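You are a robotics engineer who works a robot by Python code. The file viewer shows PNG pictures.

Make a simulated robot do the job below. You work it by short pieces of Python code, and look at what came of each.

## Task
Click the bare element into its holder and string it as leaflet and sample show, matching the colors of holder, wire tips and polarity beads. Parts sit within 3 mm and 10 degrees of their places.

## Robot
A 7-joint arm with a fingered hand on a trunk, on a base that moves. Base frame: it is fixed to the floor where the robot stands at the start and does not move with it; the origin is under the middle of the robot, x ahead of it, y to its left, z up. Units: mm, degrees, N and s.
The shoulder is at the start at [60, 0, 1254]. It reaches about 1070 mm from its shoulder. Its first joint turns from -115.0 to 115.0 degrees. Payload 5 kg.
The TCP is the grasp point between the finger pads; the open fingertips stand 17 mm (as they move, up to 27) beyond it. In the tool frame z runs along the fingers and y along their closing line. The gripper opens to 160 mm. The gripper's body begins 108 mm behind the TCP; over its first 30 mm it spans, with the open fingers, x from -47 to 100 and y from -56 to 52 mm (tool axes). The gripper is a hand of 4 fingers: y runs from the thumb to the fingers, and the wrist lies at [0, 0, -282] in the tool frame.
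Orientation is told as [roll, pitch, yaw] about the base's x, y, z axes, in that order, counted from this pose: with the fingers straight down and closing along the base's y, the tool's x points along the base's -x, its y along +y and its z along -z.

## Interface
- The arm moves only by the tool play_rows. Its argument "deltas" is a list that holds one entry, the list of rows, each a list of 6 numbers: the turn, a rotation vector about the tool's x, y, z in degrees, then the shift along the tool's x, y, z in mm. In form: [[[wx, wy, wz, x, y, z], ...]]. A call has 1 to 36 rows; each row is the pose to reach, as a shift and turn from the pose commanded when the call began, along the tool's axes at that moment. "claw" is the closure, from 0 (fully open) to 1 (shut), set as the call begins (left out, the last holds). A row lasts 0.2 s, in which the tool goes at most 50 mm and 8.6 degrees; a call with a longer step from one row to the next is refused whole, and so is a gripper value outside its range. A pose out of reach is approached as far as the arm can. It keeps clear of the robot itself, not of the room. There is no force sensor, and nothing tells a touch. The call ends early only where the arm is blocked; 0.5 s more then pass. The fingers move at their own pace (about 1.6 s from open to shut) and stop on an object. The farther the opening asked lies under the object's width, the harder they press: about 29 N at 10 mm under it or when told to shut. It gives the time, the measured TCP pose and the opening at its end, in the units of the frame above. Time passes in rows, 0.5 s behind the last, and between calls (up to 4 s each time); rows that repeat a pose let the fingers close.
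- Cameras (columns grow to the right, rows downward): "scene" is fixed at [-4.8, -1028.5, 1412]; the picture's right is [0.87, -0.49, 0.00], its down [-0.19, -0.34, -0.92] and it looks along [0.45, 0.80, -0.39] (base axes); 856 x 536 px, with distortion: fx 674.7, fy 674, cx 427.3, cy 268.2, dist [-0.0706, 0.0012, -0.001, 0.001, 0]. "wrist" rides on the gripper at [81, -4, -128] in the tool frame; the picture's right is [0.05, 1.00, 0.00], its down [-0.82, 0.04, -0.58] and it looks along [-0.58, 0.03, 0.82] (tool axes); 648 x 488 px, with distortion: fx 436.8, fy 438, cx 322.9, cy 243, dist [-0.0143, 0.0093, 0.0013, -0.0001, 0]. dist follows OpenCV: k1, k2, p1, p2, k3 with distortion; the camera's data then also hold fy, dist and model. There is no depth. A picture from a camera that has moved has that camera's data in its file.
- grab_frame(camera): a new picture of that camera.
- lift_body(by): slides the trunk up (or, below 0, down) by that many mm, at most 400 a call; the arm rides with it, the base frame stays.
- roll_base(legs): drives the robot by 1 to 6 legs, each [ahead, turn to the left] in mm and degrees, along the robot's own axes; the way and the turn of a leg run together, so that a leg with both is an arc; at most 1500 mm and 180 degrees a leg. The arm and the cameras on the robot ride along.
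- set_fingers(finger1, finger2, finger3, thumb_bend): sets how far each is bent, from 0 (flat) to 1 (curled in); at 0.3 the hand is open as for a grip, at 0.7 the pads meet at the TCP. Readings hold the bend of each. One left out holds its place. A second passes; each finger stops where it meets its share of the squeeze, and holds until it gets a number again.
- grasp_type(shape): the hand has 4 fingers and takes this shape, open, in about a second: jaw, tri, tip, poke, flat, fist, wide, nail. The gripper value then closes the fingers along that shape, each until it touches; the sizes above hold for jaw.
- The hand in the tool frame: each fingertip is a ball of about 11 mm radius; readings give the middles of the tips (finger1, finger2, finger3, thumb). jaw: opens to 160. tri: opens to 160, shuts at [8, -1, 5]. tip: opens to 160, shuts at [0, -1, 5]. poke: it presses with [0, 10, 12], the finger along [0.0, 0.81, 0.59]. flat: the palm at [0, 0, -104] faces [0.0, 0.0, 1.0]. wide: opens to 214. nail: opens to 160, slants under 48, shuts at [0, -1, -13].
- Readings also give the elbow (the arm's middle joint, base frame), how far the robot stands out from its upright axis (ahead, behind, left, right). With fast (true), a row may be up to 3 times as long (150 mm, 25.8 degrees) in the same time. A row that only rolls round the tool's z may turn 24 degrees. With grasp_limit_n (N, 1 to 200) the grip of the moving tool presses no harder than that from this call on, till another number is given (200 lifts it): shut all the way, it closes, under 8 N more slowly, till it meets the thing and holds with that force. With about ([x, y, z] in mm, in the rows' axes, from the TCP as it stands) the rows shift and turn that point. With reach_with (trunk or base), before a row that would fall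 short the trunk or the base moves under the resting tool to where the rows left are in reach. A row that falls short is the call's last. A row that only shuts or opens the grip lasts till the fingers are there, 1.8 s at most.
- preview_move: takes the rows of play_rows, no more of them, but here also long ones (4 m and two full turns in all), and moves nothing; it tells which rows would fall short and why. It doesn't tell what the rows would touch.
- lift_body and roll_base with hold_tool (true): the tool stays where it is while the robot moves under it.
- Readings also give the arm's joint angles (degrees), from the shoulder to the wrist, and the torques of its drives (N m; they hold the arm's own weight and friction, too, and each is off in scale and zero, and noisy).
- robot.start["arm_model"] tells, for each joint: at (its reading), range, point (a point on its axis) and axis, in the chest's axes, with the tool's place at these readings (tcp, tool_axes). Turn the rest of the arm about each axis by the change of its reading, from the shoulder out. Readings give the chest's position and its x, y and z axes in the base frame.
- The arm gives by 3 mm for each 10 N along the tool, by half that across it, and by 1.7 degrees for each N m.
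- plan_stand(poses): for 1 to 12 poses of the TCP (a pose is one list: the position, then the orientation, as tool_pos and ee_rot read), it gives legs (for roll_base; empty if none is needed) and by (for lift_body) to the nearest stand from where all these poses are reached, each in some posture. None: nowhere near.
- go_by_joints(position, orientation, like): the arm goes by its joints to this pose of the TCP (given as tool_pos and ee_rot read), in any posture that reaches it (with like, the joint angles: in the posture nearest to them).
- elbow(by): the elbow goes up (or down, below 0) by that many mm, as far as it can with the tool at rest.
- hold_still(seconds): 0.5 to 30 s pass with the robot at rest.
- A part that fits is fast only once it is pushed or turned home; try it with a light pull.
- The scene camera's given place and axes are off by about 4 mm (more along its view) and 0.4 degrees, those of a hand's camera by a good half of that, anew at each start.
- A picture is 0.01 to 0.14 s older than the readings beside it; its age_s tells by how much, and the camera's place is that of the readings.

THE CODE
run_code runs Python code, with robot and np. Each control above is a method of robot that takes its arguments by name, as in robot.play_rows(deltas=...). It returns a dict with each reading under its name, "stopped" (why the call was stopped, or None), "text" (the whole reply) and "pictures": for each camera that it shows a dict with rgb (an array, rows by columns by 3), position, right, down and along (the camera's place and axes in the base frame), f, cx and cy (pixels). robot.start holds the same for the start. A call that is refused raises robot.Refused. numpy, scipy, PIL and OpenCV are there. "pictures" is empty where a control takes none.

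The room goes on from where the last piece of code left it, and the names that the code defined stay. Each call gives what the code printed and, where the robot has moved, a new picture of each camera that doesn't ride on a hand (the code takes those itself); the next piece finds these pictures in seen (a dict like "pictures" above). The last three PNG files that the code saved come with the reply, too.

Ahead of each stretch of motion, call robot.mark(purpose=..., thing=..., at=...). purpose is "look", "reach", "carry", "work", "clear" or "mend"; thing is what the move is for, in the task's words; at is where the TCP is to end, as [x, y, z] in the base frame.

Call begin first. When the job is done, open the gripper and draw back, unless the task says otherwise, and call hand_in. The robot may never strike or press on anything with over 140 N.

Request:
begin()

```text
The code runs in /workdir/runs/start0.
time_s: 0.0
tool_pos: [20.8, -605.3, 1128.7]
ee_rot: [-0.3, 0.0, 0.0]
grip_width: 159.8
shape: jaw
bend: [0.3, 0.3, 0.3, 0.3]
fingertips: [[29.7, 89.7, 7.0], [-1.3, 89.4, 6.4], [-30.2, 89.7, 7.8], [0.4, -91.8, 4.2]]
joint angles: [76.0, 35.9, -29.7, 85.5, -0.8, 75.1, 138.9]
joint torques: [0.44, -16.13, -2.37, -9.29, 0.1, 0.3, 0.18]
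elbow: [104.1, -252.6, 1547.9]
trunk travel left (down, up): [-863.0, 127.0]
robot x, y, heading: [-0.7, 3.7, -0.0]
stands out: [308.0, 301.0, 345.0, 713.0]
chest position: [27.6, -0.1, 1258.6]
chest axes: [[0.9998, 0.0, -0.0219], [0.0, 1.0, 0.0002], [0.0219, -0.0002, 0.9998]]
at 0 s; pictures: scene
```

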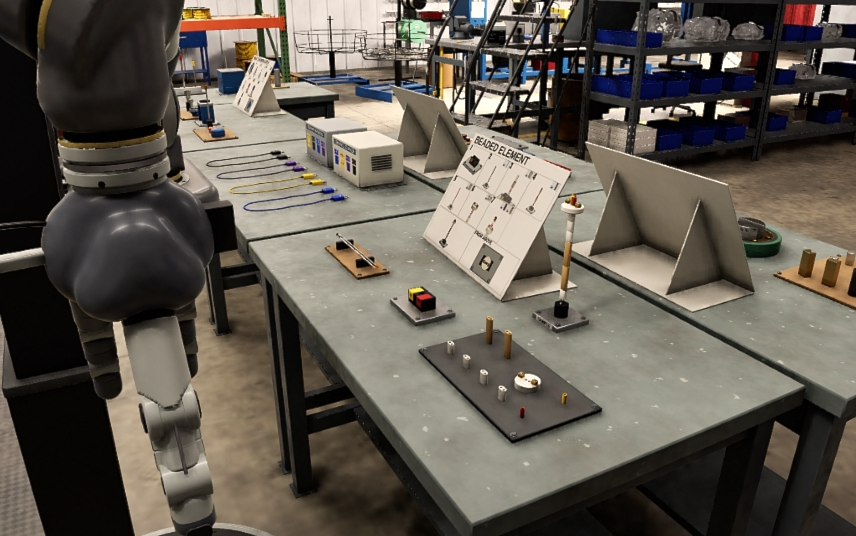

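```python
import numpy as np, cv2
from PIL import Image
print(robot.start.keys())
for k,v in robot.start.items():
    if k not in('pictures',): print(k, v)
s=robot.grab_frame(camera='scene')
print(s.keys())
p=s['pictures']['scene']
print({k:v for k,v in p.items() if k!='rgb'})
im=Image.fromarray(p['rgb'])
im.crop((400,120,620,340)).resize((1100,1100),Image.LANCZOS).save('a.png')
im.crop((310,220,620,450)).resize((1240,920),Image.LANCZOS).save('b.png')
w=robot.grab_frame(camera='wrist')['pictures']['wrist']
print({k:v for k,v in w.items() if k!='rgb'})
Image.fromarray(w['rgb']).save('c.png')
```

```text
dict_keys(['stopped', 'text', 'time_s', 'tool_pos', 'ee_rot', 'grip_width', 'shape', 'bend', 'fingertips', 'joint angles', 'joint torques', 'elbow', 'trunk travel left (down, up)', 'robot x, y, heading', 'stands out', 'chest position', 'chest axes', 'pictures', 'arm_model'])
stopped None
text time_s: 0.0
tool_pos: [20.8, -605.3, 1128.7]
ee_rot: [-0.3, 0.0, 0.0]
grip_width: 159.8
shape: jaw
bend: [0.3, 0.3, 0.3, 0.3]
fingertips: [[29.7, 89.7, 7.0], [-1.3, 89.4, 6.4], [-30.2, 89.7, 7.8], [0.4, -91.8, 4.2]]
joint angles: [76.0, 35.9, -29.7, 85.5, -0.8, 75.1, 138.9]
joint torques: [0.44, -16.13, -2.37, -9.29, 0.1, 0.3, 0.18]
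elbow: [104.1, -252.6, 1547.9]
trunk travel left (down, up): [-863.0, 127.0]
robot x, y, heading: [-0.7, 3.7, -0.0]
stands out: [308.0, 301.0, 345.0, 713.0]
chest position: [27.6, -0.1, 1258.6]
chest axes: [[0.9998, 0.0, -0.0219], [0.0, 1.0, 0.0002], [0.0219, -0.0002, 0.9998]]
time_s 0.0
tool_pos [20.8, -605.3, 1128.7]
ee_rot [-0.3, 0.0, 0.0]
grip_width 159.8
shape jaw
bend [0.3, 0.3, 0.3, 0.3]
fingertips [[29.7, 89.7, 7.0], [-1.3, 89.4, 6.4], [-30.2, 89.7, 7.8], [0.4, -91.8, 4.2]]
joint angles [76.0, 35.9, -29.7, 85.5, -0.8, 75.1, 138.9]
joint torques [0.44, -16.13, -2.37, -9.29, 0.1, 0.3, 0.18]
elbow [104.1, -252.6, 1547.9]
trunk travel left (down, up) [-863.0, 127.0]
robot x, y, heading [-0.7, 3.7, -0.0]
stands out [308.0, 301.0, 345.0, 713.0]
chest position [27.6, -0.1, 1258.6]
chest axes [[0.9998, 0.0, -0.0219], [0.0, 1.0, 0.0002], [0.0219, -0.0002, 0.9998]]
arm_model {'at': [76.03, 35.9, -29.71, 85.52, -0.84, 75.14, 138.91], 'range': [[-112.0, 112.0], [-18.0, 155.0], [-147.0, 147.0], [2.0, 147.0], [-164.0, 164.0], [-164.0, 164.0], [-172.0, 172.0]], 'point': [[34.8, 0.2, -103.4], [32.6, 0.2, -3.4], [47.0, -65.8, 90.9], [68.7, -251.7, 290.7], [38.1, -377.8, 267.6], [-39.2, -603.6, 147.1], [-36.3, -603.9, 77.2]], 'axis': [[0.0219, -0.0002, -0.9998], [0.9702, 0.2415, 0.0212], [0.1238, -0.569, 0.813], [0.946, -0.1798, -0.2699], [-0.2891, -0.8445, -0.4509], [0.6726, -0.5716, -0.47], [0.0414, -0.0048, -0.9991]], 'slides': [False, False, False, False, False, False, False], 'tcp': [-27.5, -604.9, -134.4], 'tool_axes': [[-0.9991, 0.0003, -0.0414], [0.0005, 1.0, -0.0047], [0.0414, -0.0048, -0.9991]]}
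dict_keys(['stopped', 'text', 'taken', 'pictures'])
{'position': array([   -4.8, -1028.5,  1412. ]), 'right': array([ 0.872 , -0.4894,  0.    ]), 'down': array([-0.1927, -0.3434, -0.9192]), 'along': array([ 0.4499,  0.8016, -0.3938]), 'f': 674.7, 'cx': 427.3, 'cy': 268.2, 'fy': 674.0, 'dist': array([-0.0706,  0.0012, -0.001 ,  0.001 ,  0.    ]), 'model': 'radial', 'age_s': 0.044}
{'position': array([ -57.8, -609.8, 1255.7]), 'right': array([-0.0512,  0.9987, -0.005 ]), 'down': array([0.8164, 0.0447, 0.5758]), 'along': array([ 0.5753,  0.0254, -0.8176]), 'f': 436.8, 'cx': 322.9, 'cy': 243.0, 'fy': 438.0, 'dist': array([-0.0143,  0.0093,  0.0013, -0.0001,  0.    ]), 'model': 'radial', 'age_s': 0.041}
at 0 s; pictures: a.png, b.png, c.png
```

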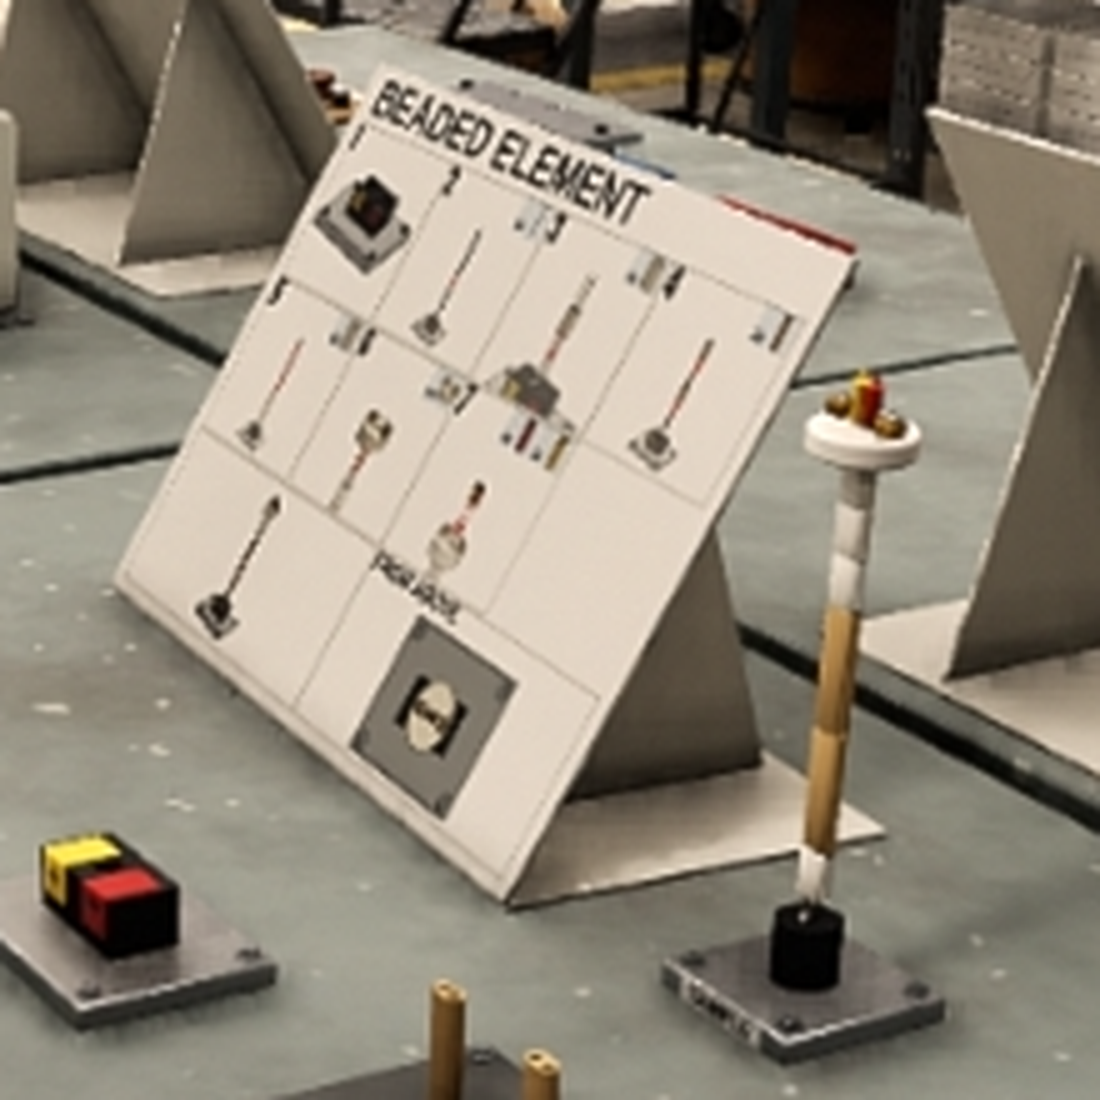

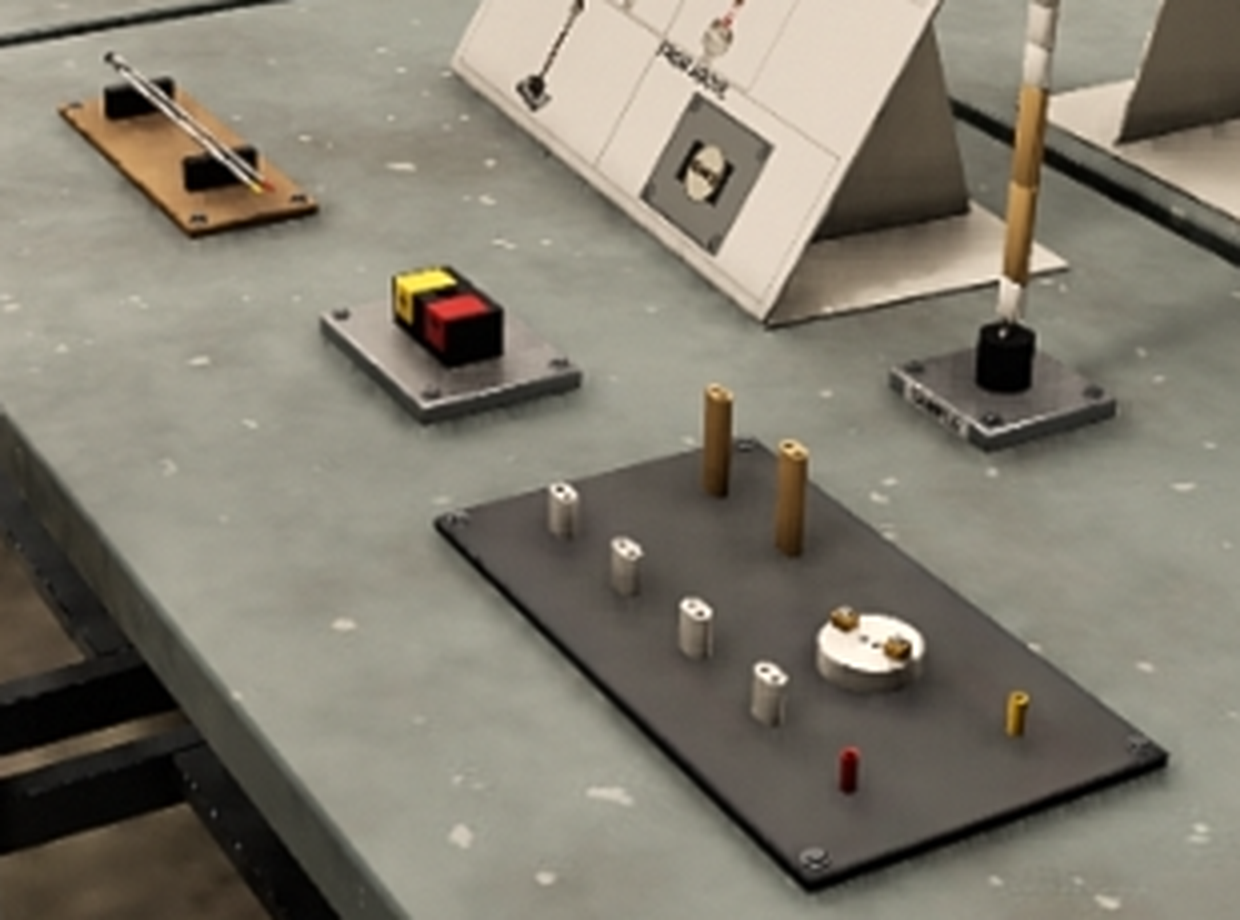

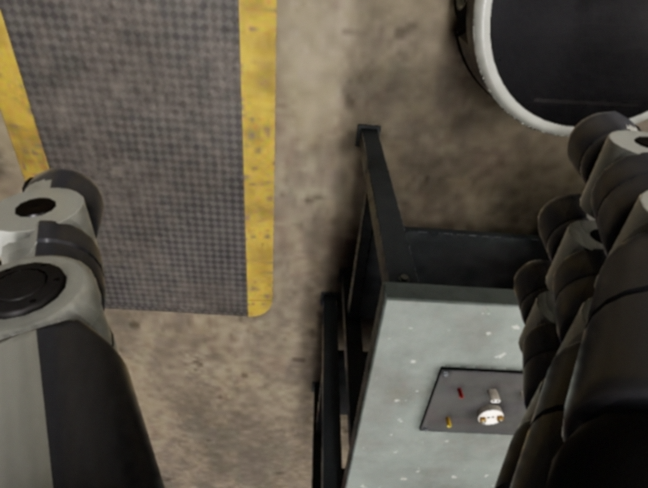

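```python
from scipy.spatial.transform import Rotation as Rot
np.set_printoptions(precision=2,suppress=True,linewidth=160)
def KD(c): return np.array([[c['f'],0,c['cx']],[0,c['fy'],c['cy']],[0,0,1.]]), np.array(c['dist'],float)
def camR(c):
    M=np.array([c['right'],c['down'],c['along']],float).T
    u,_,vt=np.linalg.svd(M); return u@vt
def ray(c,uv):
    K,D=KD(c)
    n=cv2.undistortPoints(np.array([[uv]],float),K,D)[0,0]
    d=camR(c)@np.array([n[0],n[1],1.]); return np.array(c['position'],float), d/np.linalg.norm(d)
def proj(c,P):
    K,D=KD(c); P=np.atleast_2d(np.array(P,float))
    Q=(P-np.array(c['position']))@camR(c)
    return cv2.projectPoints(Q,np.zeros(3),np.zeros(3),K,D)[0][:,0]
def onz(c,uv,z):
    o,d=ray(c,uv); return o+d*(z-o[2])/d[2]
def tri(obs):
    A=np.zeros((3,3));b=np.zeros(3)
    for c,uv in obs:
        o,d=ray(c,uv); M=np.eye(3)-np.outer(d,d); A+=M;b+=M@o
    P=np.linalg.solve(A,b)
    return P,[np.round(proj(c,P)[0]-uv,1) for c,uv in obs]
def crop(c,box,s,name,grid=10,gam=1.0):
    from PIL import ImageDraw
    rgb=c['rgb'] if isinstance(c,dict) else c
    if gam!=1: rgb=(255*(rgb/255.)**gam).astype(np.uint8)
    im=Image.fromarray(rgb).crop(box); im=im.resize((im.width*s,im.height*s),Image.BICUBIC)
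    if grid:
        d=ImageDraw.Draw(im)
        for x in range((box[0]//grid+1)*grid,box[2],grid):
            X=(x-box[0]+.5)*s; d.line([X,0,X,8],fill=(0,255,255)); d.text((X+2,8),str(x),fill=(0,255,255))
        for y in range((box[1]//grid+1)*grid,box[3],grid):
            Y=(y-box[1]+.5)*s; d.line([0,Y,8,Y],fill=(0,255,255)); d.text((10,Y-5),str(y),fill=(0,255,255))
    if name: im.save(name)
    return im
S0=p;W0=w
crop(W0,(410,355,530,445),10,'a.png')
crop(S0,(480,350,610,450),9,'b.png')
crop(S0,(315,220,465,335),8,'c.png')
```

```text
at 0 s; pictures: a.png, b.png, c.png
```

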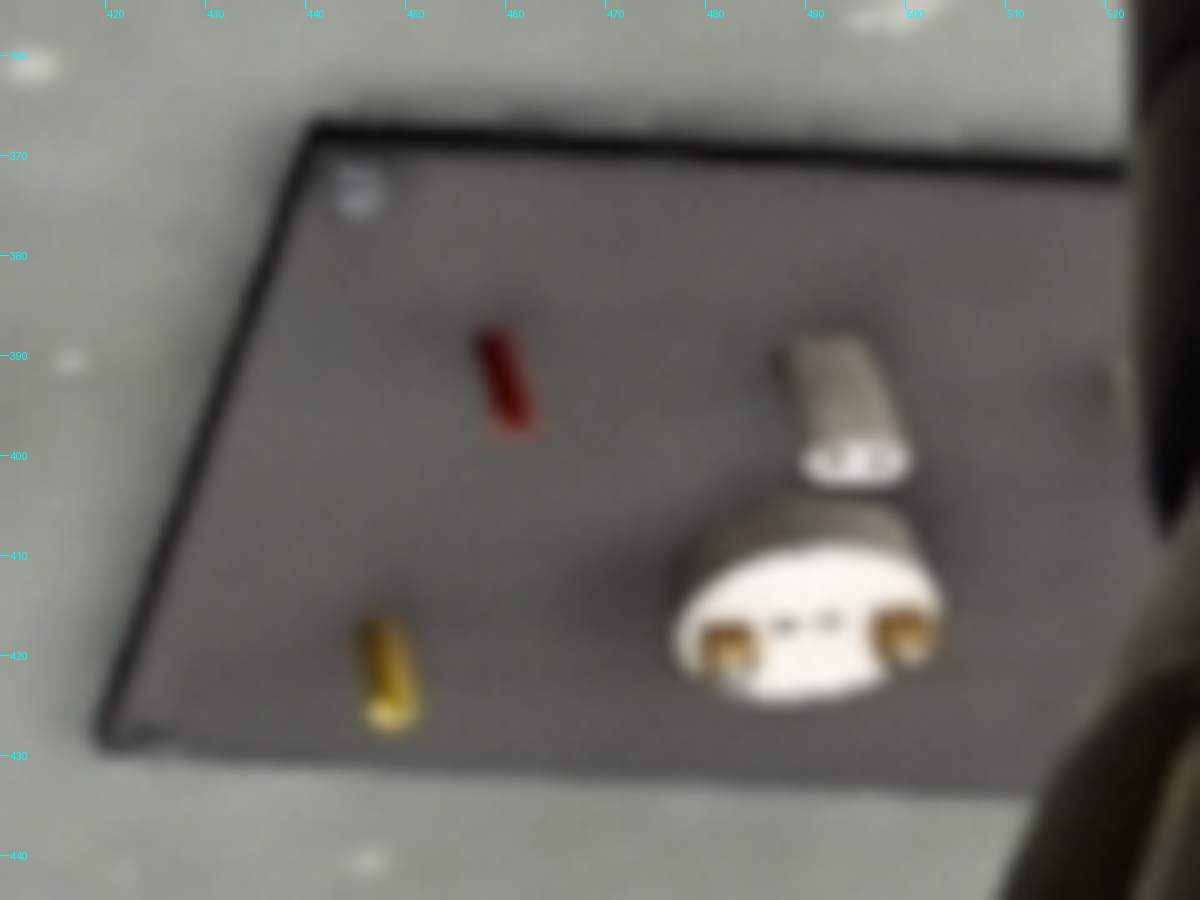

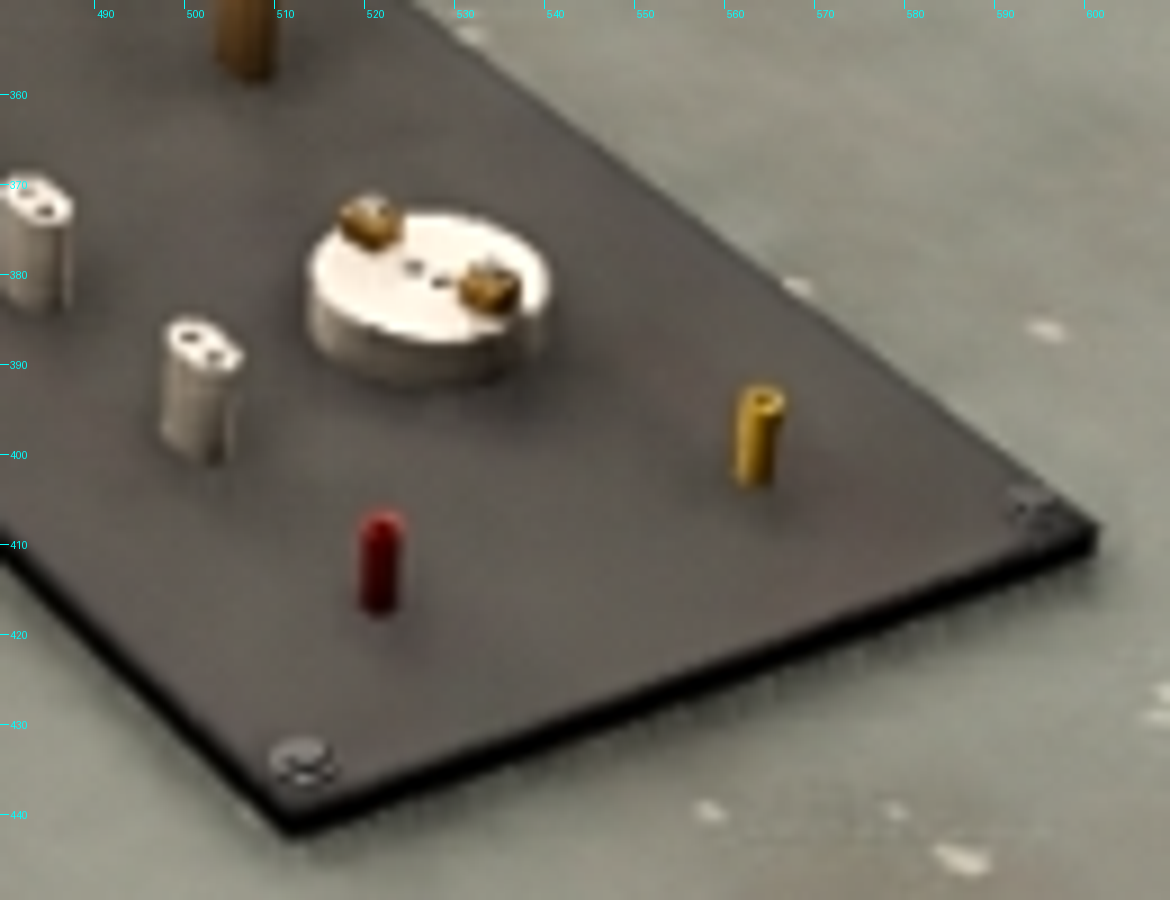

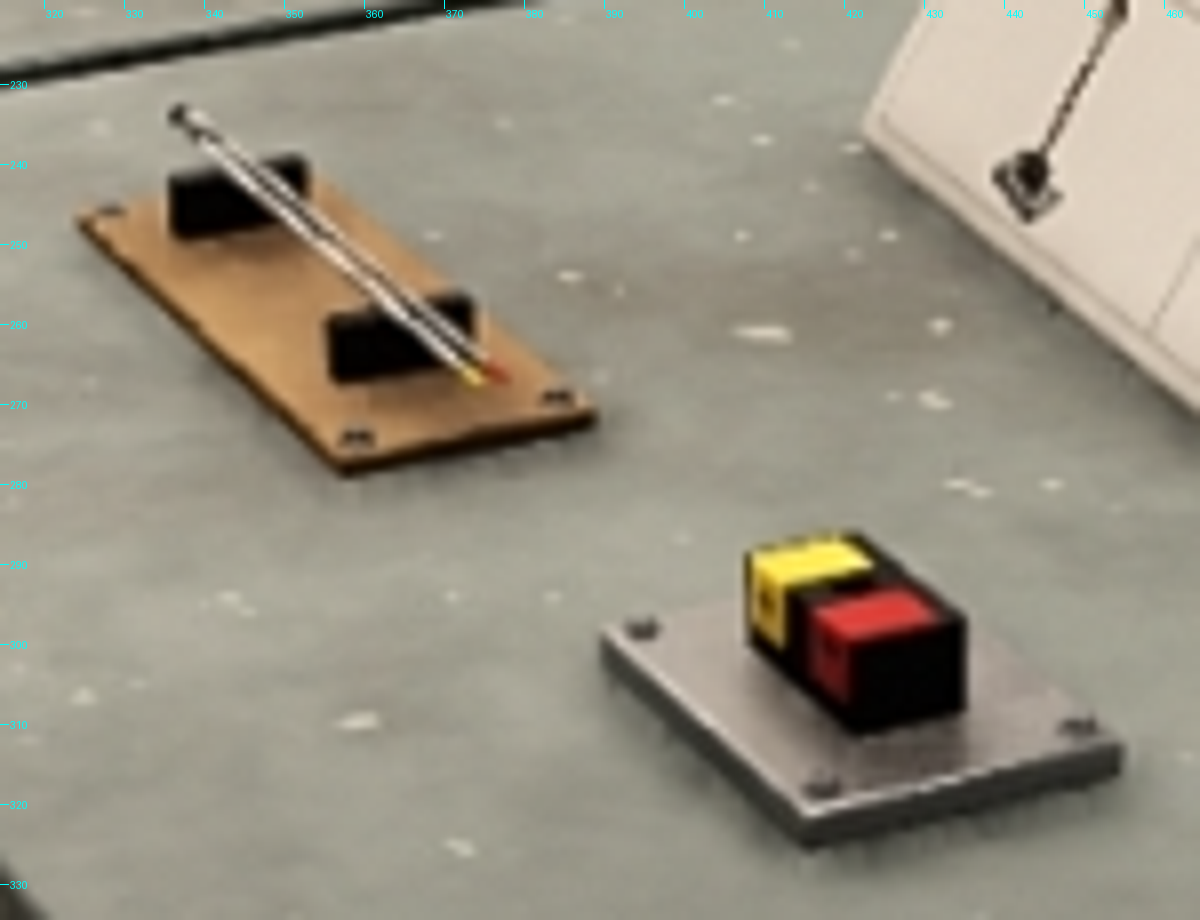

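```python
pairs={'screwA':((513,434),(445.3,373.5)),'redtop':((521.8,407.3),(461,396.5)),'yeltop':((564.3,393.8),(448.7,425.7)),'w4top':((502,387.8),(495.2,400.5)),'disc':((527,379.8),(490.2,416.8)),'cornerB':((601.5,407.5),(420,429)),'cornerA':((512,439),(441.5,369.5))}
for k,(a,b) in pairs.items():
    print(k,*tri([(S0,a),(W0,b)]))
```

```text
screwA [ 496.67 -390.16  807.55] [array([ 0.3, -1.1]), array([-0.4, -1. ])]
redtop [ 533.55 -359.99  822.73] [array([ 0.1, -0.8]), array([-0.3, -0.7])]
yeltop [ 613.36 -362.8   822.91] [array([ 0.2, -1.2]), array([-0.5, -1.1])]
w4top [ 535.82 -304.89  825.86] [array([ 0.2, -1. ]), array([-0.5, -1. ])]
disc [ 592.88 -294.65  817.07] [array([ 0.1, -1.1]), array([-0.5, -1. ])]
cornerB [ 658.82 -400.15  803.03] [array([ 0.1, -0.7]), array([-0.3, -0.6])]
cornerA [ 489.94 -397.17  805.63] [array([ 0.2, -1. ]), array([-0.4, -0.9])]
at 0 s; pictures: none, as the robot has not moved
```

```python
for k,uv,z in [('holder plate FL',(389.5,298.5),810),('holder plate FR',(415.5,321),810),('hp BR',(455,312),810),('holder blk near bottom',(421.5,311),810),('blk BR bottom',(435,308),810),('blk FL bottom',(408,300),810),
 ('rest FL',(324,246.5),804),('rest FR',(357.5,277.5),804),('rest BR',(389,270.5),804),('sup1 F',(336.5,249),804),('sup1 B',(353,246),804),('sup2 F',(356.5,267),804),('sup2 B',(373.5,264),804),
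 ('junction',(337,233.5),824),('yeltip',(374.5,267.5),824),('redtip',(377.5,266.7),824),
 ('leaf L',(423,236),800),('leaf R',(502,301),800),('leaf back',(577,287),800),('sample',(561,314),810),('table FR',(472,527),800),('table FL',(248,243),800),('table BR',(804,388),800),
 ('w1',(450.8,343),825),('w2',(466.5,357),825),('w3',(483.8,371.5),825),('w4',(502,387.8),825),('t1b',(489,342.5),805),('t2b',(507.3,357.5),805)]:
    print(k,onz(S0,uv,z))
def height(c,P,uv):
    zs=np.arange(P[2],P[2]+400,.25); Q=np.c_[np.full_like(zs,P[0]),np.full_like(zs,P[1]),zs]
    e=np.linalg.norm(proj(c,Q)-uv,axis=1); return zs[e.argmin()],e.min()
print(height(S0,onz(S0,(489,342.5),805),(489.5,318)))
print(height(S0,onz(S0,(421.5,311),810),(421.5,299.5)))
print(height(S0,onz(S0,(336.5,249),804),(336,241.5)))
P=onz(S0,(561,314),810)
for uv in [(561,302),(563,290),(565.5,266),(568.5,241),(570,231),(571,221),(572,211),(572.7,206),(573.5,196)]: print(uv,height(S0,P,uv))
crop(S0,(530,185,600,335),7,'a.png')
```

```text
holder plate FL [537.98  97.06 810.  ]
holder plate FR [537.32 -16.35 810.  ]
hp BR [623.24 -20.87 810.  ]
holder blk near bottom [567.85  15.23 810.  ]
blk BR bottom [597.7   13.67 810.  ]
blk FL bottom [567.82  72.28 810.  ]
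rest FL [533.31 453.7  804.  ]
rest FR [529.03 239.17 804.  ]
rest BR [607.46 240.13 804.  ]
sup1 F [553.99 422.71 804.  ]
sup1 B [597.52 421.5  804.  ]
sup2 F [551.2  294.93 804.  ]
sup2 B [592.93 291.94 804.  ]
junction [577.25 473.58 824.  ]
yeltip [566.68 229.22 824.  ]
redtip [574.44 230.07 824.  ]
leaf L [788.54 407.82 800.  ]
leaf R [744.72  -8.95 800.  ]
leaf back [926.65 -32.13 800.  ]
sample [ 799.7  -130.47  810.  ]
table FR [ 348.3  -510.72  800.  ]
table FL [376.76 581.68 800.  ]
table BR [ 990.67 -528.37  800.  ]
w1 [ 538.34 -145.06  825.  ]
w2 [ 536.7  -199.13  825.  ]
w3 [ 536.59 -251.97  825.  ]
w4 [ 534.74 -306.05  825.  ]
t1b [ 618.34 -147.5   805.  ]
t2b [ 616.34 -207.41  805.  ]
(np.float64(855.25), np.float64(0.5425367289068852))
(np.float64(835.25), np.float64(0.046008369192459785))
(np.float64(823.75), np.float64(0.0766135382747768))
(561, 302) (np.float64(836.0), np.float64(1.0681505043764794))
(563, 290) (np.float64(862.0), np.float64(0.14054570904244637))
(565.5, 266) (np.float64(912.5), np.float64(0.25212001234051185))
(568.5, 241) (np.float64(963.25), np.float64(1.064518975924173))
(570, 231) (np.float64(983.25), np.float64(1.6974496680087259))
(571, 221) (np.float64(1003.0), np.float64(1.8358358723178143))
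(572, 211) (np.float64(1022.5), np.float64(1.9790133927945412))
(572.7, 206) (np.float64(1032.25), np.float64(2.2519192021834984))
(573.5, 196) (np.float64(1051.25), np.float64(2.2016955544342394))
at 0 s; pictures: a.png
```

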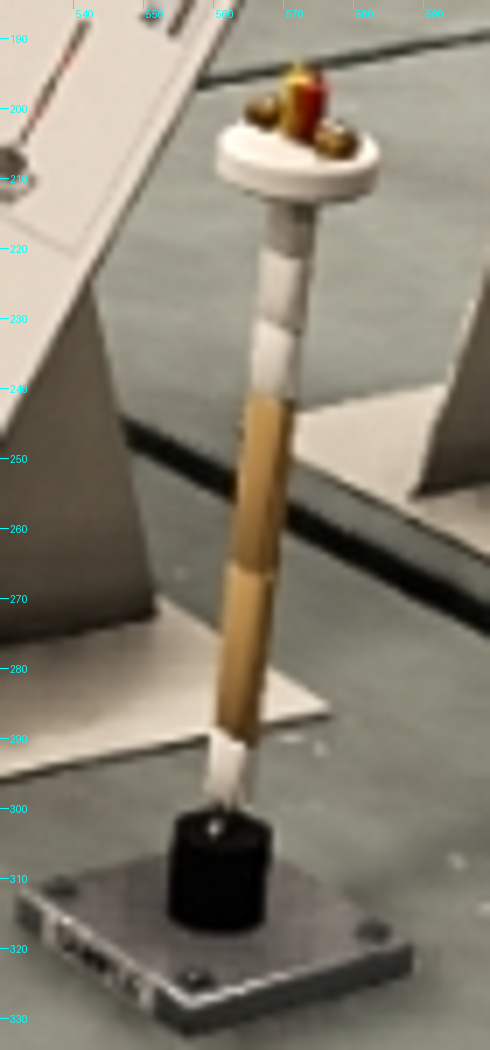

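```python
src=np.float32([[476,134],[571.5,171],[502,301],[423,236]])
H=cv2.getPerspectiveTransform(src,np.float32([[0,0],[1260,0],[1260,900],[0,900]]))
Image.fromarray(cv2.warpPerspective(S0['rgb'],H,(1260,900),flags=cv2.INTER_CUBIC)).save('a.png')
R0=np.diag([-1.,1,-1])
def rpy2R(r): return Rot.from_euler('xyz',r,degrees=True).as_matrix()@R0
def R2rpy(R): return Rot.from_matrix(R@R0.T).as_euler('xyz',degrees=True)
def Rax(ax,deg): return Rot.from_rotvec(np.array(ax,float)/np.linalg.norm(ax)*np.radians(deg)).as_matrix()
def meas(r): return np.array(r['tool_pos'],float), rpy2R(r['ee_rot'])
AM=robot.start['arm_model']
def fk(q,cp=None,ca=None):
    cp=np.array(robot.start['chest position']) if cp is None else np.array(cp); ca=np.array(robot.start['chest axes']).T if ca is None else np.array(ca).T
    R=np.eye(3);t=np.zeros(3);pts=[]
    for i in range(7):
        p=np.array(AM['point'][i]);Ri=Rax(AM['axis'][i],q[i]-AM['at'][i])
        pts.append(cp+ca@(R@p+t))
        t=R@(p-Ri@p)+t;R=R@Ri
    return cp+ca@(R@np.array(AM['tcp'])+t), ca@R@np.array(AM['tool_axes']).T, np.array(pts)
print(fk(robot.start['joint angles']))
from scipy.optimize import least_squares
def ik(P,R,q0,w=0.02):
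    lo,hi=np.array(AM['range']).T
    def f(q):
        p,r,_=fk(q); return np.r_[p-P,Rot.from_matrix(r@R.T).as_rotvec()*300,w*(q-q0)]
    s=least_squares(f,np.clip(q0,lo+.1,hi-.1),bounds=(lo,hi)); return s.x,np.linalg.norm(s.fun[:6])
p0,Rs=meas(robot.start)
print('cam in tool',Rs.T@(W0['position']-p0), Rs.T@camR(W0))
def tiltR(yaw,tilt): # tilt>0: camera swings over the TCP
    return Rax([0,0,1],yaw)@R0@Rax([0,1,0],tilt)
print(tiltR(270,45))
# leaflet plane
A=onz(S0,(423,236),801);B=onz(S0,(502,301),801);u=(A-B)/np.linalg.norm(A-B)
o,d=ray(S0,(571.5,171)); t=((B-o)@u)/(d@u); print('leaf top right',o+t*d, A,B)
```

```text
(array([  -2.36, -605.35, 1124.81]), array([[-1.  , -0.  ,  0.02],
       [-0.  ,  1.  , -0.01],
       [-0.02, -0.01, -1.  ]]), array([[  60.13,    0.12, 1154.46],
       [  60.12,    0.1 , 1254.49],
       [  76.62,  -65.91, 1348.44],
       [ 102.79, -251.84, 1547.68],
       [  71.79, -377.96, 1525.27],
       [  -7.96, -603.84, 1406.51],
       [  -6.57, -604.19, 1336.56]]))
cam in tool [  78.6    -5.16 -126.97] [[ 0.05 -0.82 -0.58]
 [ 1.    0.04  0.03]
 [-0.   -0.58  0.82]]
[[ 0.    1.    0.  ]
 [ 0.71 -0.    0.71]
 [ 0.71  0.   -0.71]]
leaf top right [ 888.42  -25.85 1061.69] [787.24 405.47 801.  ] [743.5  -10.62 801.  ]
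at 0 s; pictures: a.png
```

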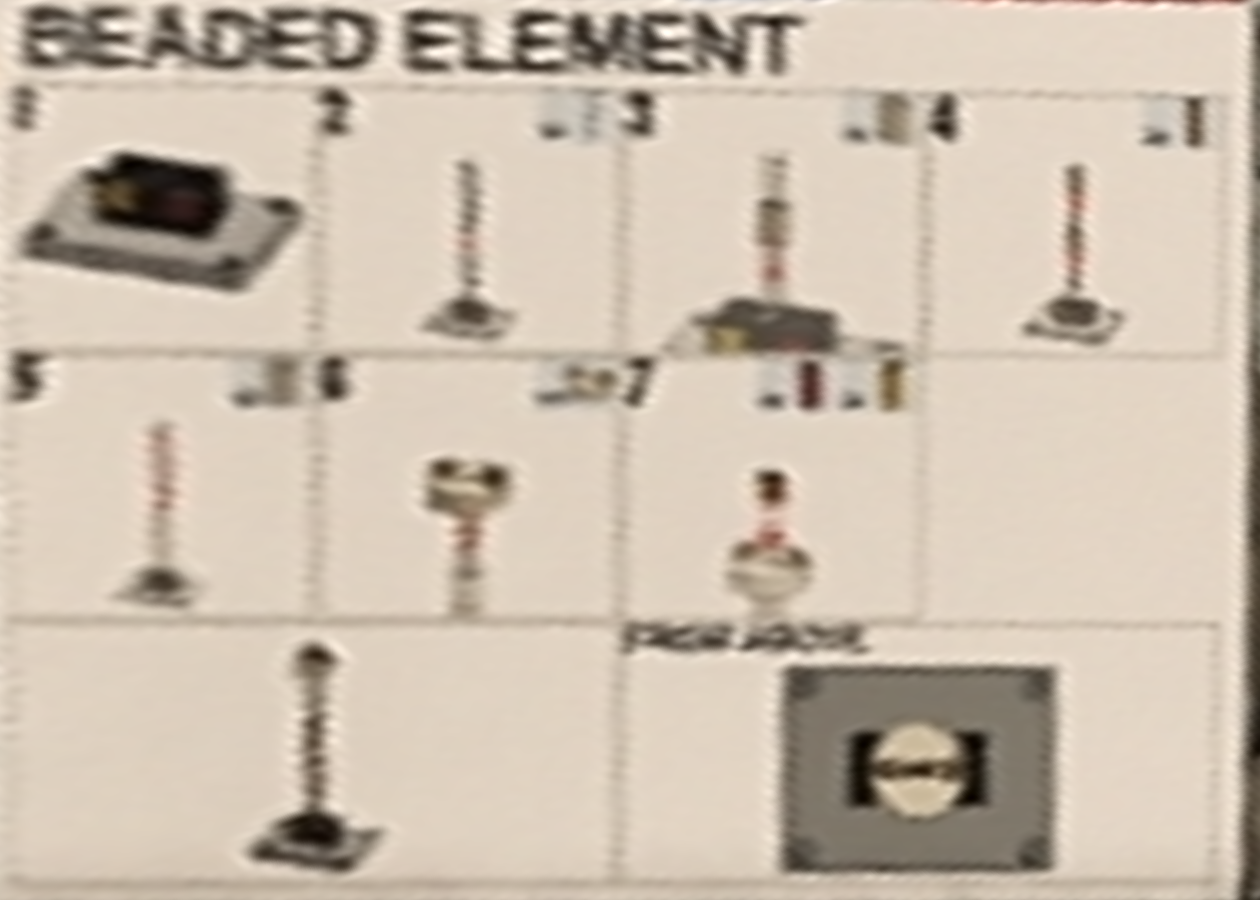

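```python
from scipy.interpolate import PchipInterpolator
from scipy.spatial.transform import RotationSpline, Slerp
class St: pass
G=St(); G.p,G.R=meas(robot.start); G.last=robot.start; G.log=[]
def ang(Ra,Rb): return np.degrees(Rot.from_matrix(Ra.T@Rb).magnitude())
def path(wps,vmax=45,wmax=8,p0=None,Rs=None,ease=True,nmin=1):
    P=[G.p if p0 is None else p0]+[np.array(w[0],float) for w in wps]
    Rl=[G.R if Rs is None else Rs]
    for w in wps: Rl.append(Rl[-1] if w[1] is None else w[1])
    seg=[max(np.linalg.norm(P[i+1]-P[i])/vmax,ang(Rl[i],Rl[i+1])/wmax,1e-3) for i in range(len(wps))]
    s=np.r_[0,np.cumsum(seg)]
    fp=PchipInterpolator(s,np.array(P)); fr=Slerp(s,Rot.from_matrix(Rl))
    ss=np.linspace(0,s[-1],800); pp=fp(ss); rr=fr(np.clip(ss,0,s[-1]))
    c=np.r_[0,np.cumsum(np.maximum(np.linalg.norm(np.diff(pp,axis=0),axis=1)/vmax,np.degrees((rr[:-1].inv()*rr[1:]).magnitude())/wmax)+1e-9)]
    L=c[-1]; n=max(nmin,int(np.ceil(L+(1.5 if ease and L>1 else 0))))
    v=np.ones(n)
    if ease and n>=4: v[0]=v[-1]=.45; v[1]=v[-2]=.8
    elif ease and n==3: v[0]=v[-1]=.6
    cc=np.cumsum(v)/v.sum()*L
    sk=np.clip(np.interp(cc,c,ss),0,s[-1])
    out=[(fp(k),fr(k).as_matrix()) for k in sk]; out[-1]=(P[-1],Rl[-1]); return out
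def rows(poses,p=None,R=None):
    p=G.p if p is None else p; R=G.R if R is None else R
    return [[float(x) for x in np.r_[np.degrees(Rot.from_matrix(R.T@Rk).as_rotvec()),R.T@(pk-p)]] for pk,Rk in poses]
def play(poses,quiet=False,**kw):
    for i in range(0,len(poses),36):
        ch=poses[i:i+36]
        r=robot.play_rows(deltas=[rows(ch)],**kw); G.last=r
        G.p,G.R=np.array(ch[-1][0],float),ch[-1][1]
        pm,Rm=meas(r); G.log.append((G.p.copy(),G.R.copy(),r))
        if not quiet or r['stopped']: print('t',r['time_s'],'pos',pm,'err',pm-G.p,'rot err',np.degrees(Rot.from_matrix(Rm@G.R.T).as_rotvec()),'w',r['grip_width'],'q',r['joint angles'],'stop',r['stopped'])
        if r['stopped']: print(r['text']); break
    return r
def wrist(): return robot.grab_frame(camera='wrist')['pictures']['wrist']
def scene(): return robot.grab_frame(camera='scene')['pictures']['scene']
def simcam(p,R):
    c=dict(W0); Rc=Rs.T@camR(W0); M=R@Rc
    c.update(position=p+R@np.array([79,-5,-127.]),right=M[:,0],down=M[:,1],along=M[:,2]); return c
leaf=np.array([[787,405,801],[743,-10,801],[888,-26,1062],[932,390,1062]])
q=np.array(robot.start['joint angles'])
for P,R in [((470,-250,1050),tiltR(45,-5)),((520,-130,1090),tiltR(50,-20)),((560,-40,1060),tiltR(50,-25)),((560,0,1060),Rax([0,1,0],-25)@tiltR(60,-10)),((560,50,1040),Rax([0,1,0],-35)@tiltR(70,0))]:
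    P=np.array(P,float); qq,e=ik(P,R,q); print(P,qq,e); print(proj(simcam(P,R),np.r_[leaf,[[583,43,835],[575,-250,805],[800,-130,1040]]]).round().tolist())
    print(robot.preview_move(deltas=[rows(path([(P,R)]))])['text'])
```

```text
[ 470. -250. 1050.] [ 28.41  22.44  -6.8  115.89  -1.26  48.28 169.17] 0.011285821659844309
[[436.0, 445.0], [293.0, 325.0], [161.0, 590.0], [381.0, 648.0], [422.0, 310.0], [236.0, 114.0], [124.0, 514.0]]
every row is in reach
fingertips at the last pose, as now bent (base frame): [[385.0, -207.0, 1039.0], [406.0, -186.0, 1042.0], [427.0, -165.0, 1045.0], [535.0, -315.0, 1045.0]]
[ 520. -130. 1090.] [ 31.35  16.7    4.7  120.05  14.84  48.92 159.76] 0.010190492112316398
[[387.0, 294.0], [237.0, 143.0], [85.0, 389.0], [316.0, 457.0], [382.0, 127.0], [140.0, -220.0], [22.0, 304.0]]
every row is in reach
fingertips at the last pose, as now bent (base frame): [[434.0, -92.0, 1072.0], [452.0, -70.0, 1082.0], [470.0, -48.0, 1093.0], [591.0, -188.0, 1085.0]]
[ 560.  -40. 1060.] [ 25.82  20.73   9.66 122.    27.72  38.47 161.95] 0.012551475925715287
[[382.0, 251.0], [190.0, 58.0], [-5.0, 365.0], [300.0, 431.0], [373.0, 28.0], [-180.0, -932.0], [-147.0, 256.0]]
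every row is in reach
fingertips at the last pose, as now bent (base frame): [[475.0, 0.0, 1040.0], [492.0, 20.0, 1053.0], [510.0, 41.0, 1065.0], [631.0, -98.0, 1055.0]]
[ 560.    0. 1060.] [ 44.55  17.75  40.69 135.94  32.96   2.48 166.01] 0.030418587689934586
[[390.0, 271.0], [265.0, -6.0], [-42.0, 207.0], [237.0, 410.0], [450.0, 18.0], [187.0, -1584.0], [-158.0, 28.0]]
every row is in reach
fingertips at the last pose, as now bent (base frame): [[481.0, 21.0, 1009.0], [492.0, 46.0, 1020.0], [503.0, 72.0, 1031.0], [634.0, -45.0, 1089.0]]
[ 560.   50. 1040.] [  5.69  16.9   14.88 139.81  41.51 -16.12 172.  ] 0.02621642074983401
[[364.0, 309.0], [288.0, -26.0], [-106.0, 98.0], [162.0, 419.0], [469.0, 20.0], [492.0, -1955.0], [-220.0, -167.0]]
would fall short: row 11, 12, 13, 14, 15, 16, 17, 18, 19, 20, 21 (row 11: joint 4 at its end (1 is at the shoulder); short by 10.0 mm and 1.0 degrees; another posture of the arm reaches the last pose; with reach_with the robot looks for a place from which the rows are in reach)
fingertips at the last pose, as now bent (base frame): [[486.0, 53.0, 979.0], [494.0, 81.0, 985.0], [502.0, 109.0, 990.0], [632.0, 19.0, 1085.0]]
at 0 s; pictures: scene
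```

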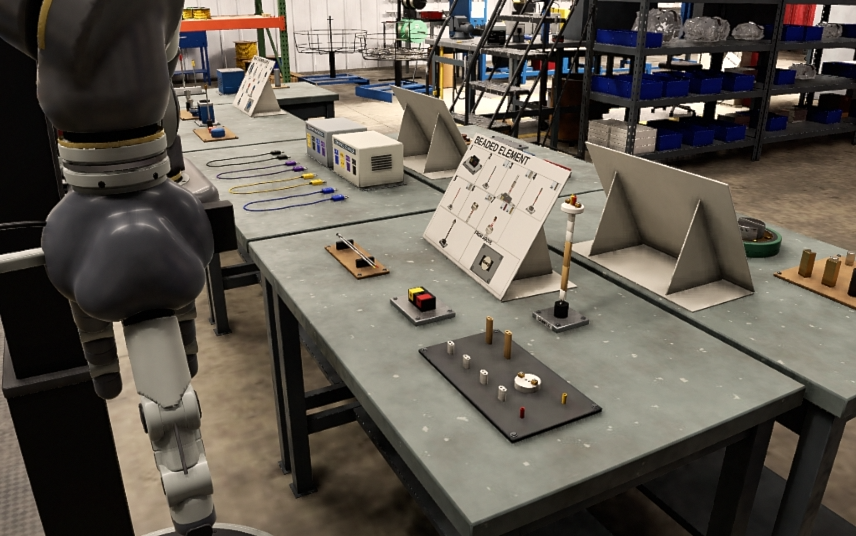

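```python
def pose(P,R): return [float(x) for x in np.r_[P,R2rpy(R)]]
L={'pick':((572,390,825),tiltR(270,45)),'ins':((583,43,895),tiltR(180,-45)),'insup':((583,43,950),tiltR(180,-45)),'w1':((538,-145,818),tiltR(270,31)),'yel':((613,-362,818),tiltR(270,31)),'thr':((583,43,1080),tiltR(270,31))}
for k,(P,R) in L.items():
    r=robot.plan_stand(poses=[pose(P,R)]); print(k,r['text'], 'wrist',np.array(P)-282*R[:,2], np.linalg.norm(np.array(P)-282*R[:,2]-[60,0,1254]))
    print('   ',ik(np.array(P),R,np.array([0,40,0,80,0,50,0.])))
print(robot.plan_stand(poses=[pose(*v) for v in L.values()])['text'])
```

```text
pick legs: []
by: 0.0 wrist [ 572.   190.6 1024.4] 592.6086938793884
    (array([ 12.9 ,  78.86,  43.7 ,  93.35,   5.6 ,  15.95, -15.15]), np.float64(0.011454059602335196))
ins legs: [[150.0, 0.0]]
by: 0.0 wrist [ 782.4   43.  1094.4] 741.0718918112001
    (array([-10.86,  78.52, -17.42,  49.77, -25.3 , 122.87,  42.91]), np.float64(0.027450640000337145))
insup legs: [[150.0, 0.0]]
by: 0.0 wrist [ 782.4   43.  1149.4] 731.2024351607683
    (array([-11.29,  72.2 , -17.3 ,  53.98, -28.64, 126.17,  40.75]), np.float64(0.025003943968906723))
w1 legs: []
by: 0.0 wrist [ 538.   -290.24 1059.72] 592.0033326378257
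    (array([ 46.13,  64.29,  19.27,  93.5 ,  -1.48,  49.56, -57.46]), np.float64(0.009848466236535116))
yel legs: [[0.0, -26.6], [167.7, 0.0], [0.0, 26.6]]
by: 0.0 wrist [ 613.   -507.24 1059.72] 775.1428421693538
    (array([ 43.59,  90.04,   4.05,  28.88, -12.68, 100.35, -79.51]), np.float64(0.07123965741697084))
thr legs: []
by: 0.0 wrist [ 583.   -102.24 1321.72] 537.1855604775493
    (array([ 23.33,  30.55,  15.28, 105.13,  11.21,  63.71, -45.64]), np.float64(0.008699451180421338))
legs: [[0.0, -26.6], [167.7, 0.0], [0.0, 26.6]]
by: 0.0
at 0 s; pictures: scene
```

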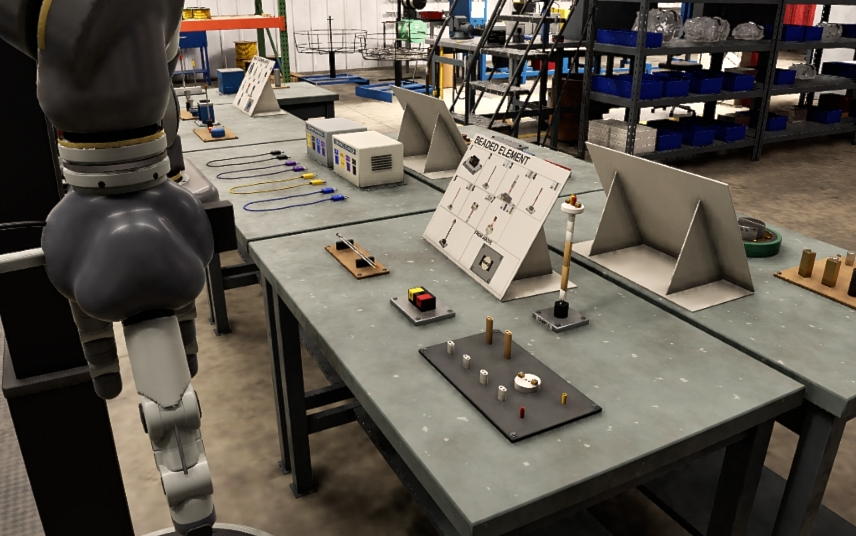

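```python
L1=(np.array([520,-130,1090.]),tiltR(50,-20))
for th in (45,50,55,60,65):
    seq=[((300,-400,1110),tiltR(30,-10)),L1,((560,0,1060),tiltR(130,0)),((570,150,1020),tiltR(200,15)),((572,330,900),tiltR(270,th)),((572,390,825),tiltR(270,th)),((572,370,950),tiltR(270,th)),((560,200,1000),tiltR(235,0)),((583,43,980),tiltR(180,th-90)),((583,43,895),tiltR(180,th-90))]
    ps=[(np.array(a,float),b) for a,b in seq]
    try: print(th,robot.preview_move(deltas=[rows(ps)])['text'])
    except Exception as e: print(th,e)
    print(robot.plan_stand(poses=[pose(*seq[-1])])['text'])
```

```text
45 would fall short: row 4, 5, 6, 7, 8, 9, 10 (row 4: joint 6, 7 at its end (1 is at the shoulder); short by 73.0 mm and 134.0 degrees; another posture of the arm reaches the last pose; with reach_with the robot looks for a place from which the rows are in reach)
fingertips at the last pose, as now bent (base frame): [[598.0, -47.0, 868.0], [577.0, -47.0, 889.0], [556.0, -47.0, 910.0], [579.0, 135.0, 891.0]]
legs: [[150.0, 0.0]]
by: 0.0
50 would fall short: row 4, 5, 6, 7, 8, 9, 10 (row 4: joint 6, 7 at its end (1 is at the shoulder); short by 73.0 mm and 134.0 degrees; another posture of the arm reaches the last pose; with reach_with the robot looks for a place from which the rows are in reach)
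fingertips at the last pose, as now bent (base frame): [[601.0, -47.0, 869.0], [578.0, -47.0, 888.0], [555.0, -47.0, 908.0], [580.0, 135.0, 891.0]]
legs: [[150.0, 0.0]]
by: 0.0
55 would fall short: row 4, 5, 6, 7, 8, 9, 10 (row 4: joint 6, 7 at its end (1 is at the shoulder); short by 73.0 mm and 134.0 degrees; another posture of the arm reaches the last pose; with reach_with the robot looks for a place from which the rows are in reach)
fingertips at the last pose, as now bent (base frame): [[603.0, -47.0, 871.0], [578.0, -47.0, 888.0], [554.0, -47.0, 905.0], [580.0, 135.0, 890.0]]
legs: [[75.0, 0.0]]
by: 0.0
60 would fall short: row 4, 5, 6, 7, 8, 9, 10 (row 4: joint 6, 7 at its end (1 is at the shoulder); short by 73.0 mm and 134.0 degrees; another posture of the arm reaches the last pose; with reach_with the robot looks for a place from which the rows are in reach)
fingertips at the last pose, as now bent (base frame): [[605.0, -47.0, 873.0], [579.0, -47.0, 888.0], [553.0, -47.0, 903.0], [580.0, 135.0, 890.0]]
legs: [[75.0, 0.0]]
by: 0.0
65 would fall short: row 4, 5, 6, 7, 8, 9, 10 (row 4: joint 6, 7 at its end (1 is at the shoulder); short by 73.0 mm and 134.0 degrees; another posture of the arm reaches the last pose; with reach_with the robot looks for a place from which the rows are in reach)
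fingertips at the last pose, as now bent (base frame): [[606.0, -47.0, 875.0], [579.0, -47.0, 887.0], [552.0, -47.0, 900.0], [580.0, 135.0, 890.0]]
legs: [[75.0, 0.0]]
by: 0.0
at 0 s; pictures: scene
```

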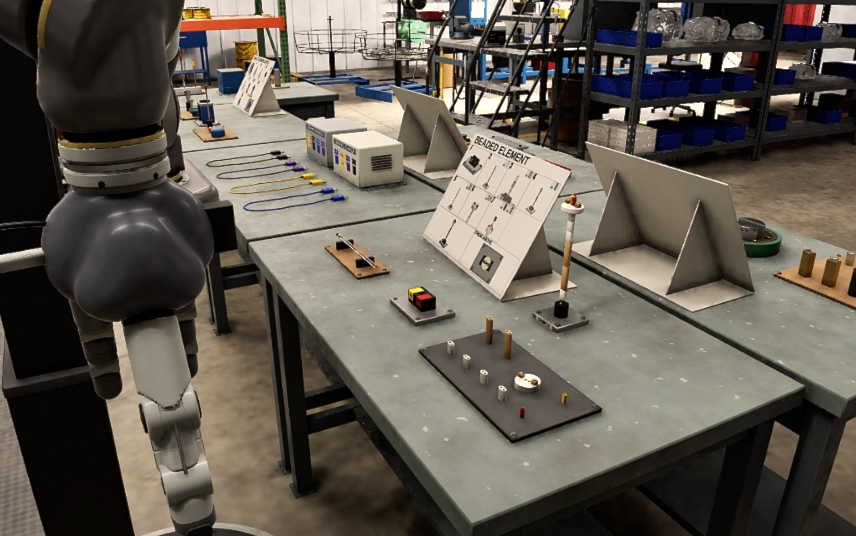

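```python
def rows(poses,p=None,R=None):
    p=G.p if p is None else p; R=G.R if R is None else R
    out=[];prev=np.zeros(3)
    for pk,Rk in poses:
        v=np.degrees(Rot.from_matrix(R.T@Rk).as_rotvec()); n=np.linalg.norm(v)
        if n>1e-6:
            v2=v*(n-360)/n
            if np.linalg.norm(v2-prev)<np.linalg.norm(v-prev): v=v2
        prev=v; out.append([float(x) for x in np.r_[v,R.T@(np.array(pk,float)-p)]])
    return out
for th in (45,50,55,60,65,70,75):
    seq=[((300,-400,1110),tiltR(30,-10)),L1,((560,0,1060),tiltR(130,0)),((583,43,980),tiltR(180,th-90)),((583,43,940),tiltR(180,th-90)),((583,43,895),tiltR(180,th-90))]
    ps=[(np.array(a,float),b) for a,b in seq]
    try: print(th,robot.preview_move(deltas=[rows(ps)])['text'].split('\n')[0])
    except Exception as e: print(th,e)
    print('   ',[robot.plan_stand(poses=[pose((583,43,z),seq[-1][1])])['text'].replace('\n',' ') for z in (860,895,950,1000)], ik(np.array(seq[-1][0]),seq[-1][1],np.array([0,40,0,80,0,50,0.]))[0])
```

```text
45 every row is in reach
    ['legs: [[150.0, 0.0]] by: 0.0', 'legs: [[150.0, 0.0]] by: 0.0', 'legs: [[150.0, 0.0]] by: 0.0', 'legs: [[150.0, 0.0]] by: 0.0'] [-10.86  78.52 -17.42  49.77 -25.3  122.87  42.91]
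50 every row is in reach
    ['legs: [[150.0, 0.0]] by: 0.0', 'legs: [[150.0, 0.0]] by: 0.0', 'legs: [[75.0, 0.0]] by: 0.0', 'legs: [[75.0, 0.0]] by: 0.0'] [-12.28  73.43 -17.79  58.3  -18.52 110.86  48.42]
55 every row is in reach
    ['legs: [[75.0, 0.0]] by: 0.0', 'legs: [[75.0, 0.0]] by: 0.0', 'legs: [[75.0, 0.0]] by: 0.0', 'legs: [[75.0, 0.0]] by: 0.0'] [-13.65  68.93 -18.29  65.83 -13.   100.28  52.45]
60 every row is in reach
    ['legs: [[75.0, 0.0]] by: 0.0', 'legs: [[75.0, 0.0]] by: 0.0', 'legs: [[75.0, 0.0]] by: 0.0', 'legs: [[75.0, 0.0]] by: 0.0'] [-15.03  64.88 -18.92  72.71  -8.1   90.5   55.53]
65 every row is in reach
    ['legs: [[75.0, 0.0]] by: 0.0', 'legs: [[75.0, 0.0]] by: 0.0', 'legs: [[75.0, 0.0]] by: 0.0', 'legs: [[75.0, 0.0]] by: 0.0'] [-16.44  61.18 -19.65  79.12  -3.5   81.22  57.91]
70 every row is in reach
    ['legs: [] by: -100.0', 'legs: [] by: 0.0', 'legs: [] by: 0.0', 'legs: [] by: 0.0'] [-17.9   57.82 -20.46  85.15   1.03  72.27  59.66]
75 every row is in reach
    ['legs: [] by: 0.0', 'legs: [] by: 0.0', 'legs: [] by: 0.0', 'legs: [] by: 0.0'] [-19.39  54.78 -21.31  90.87   5.68  63.55  60.8 ]
at 0 s; pictures: scene
```

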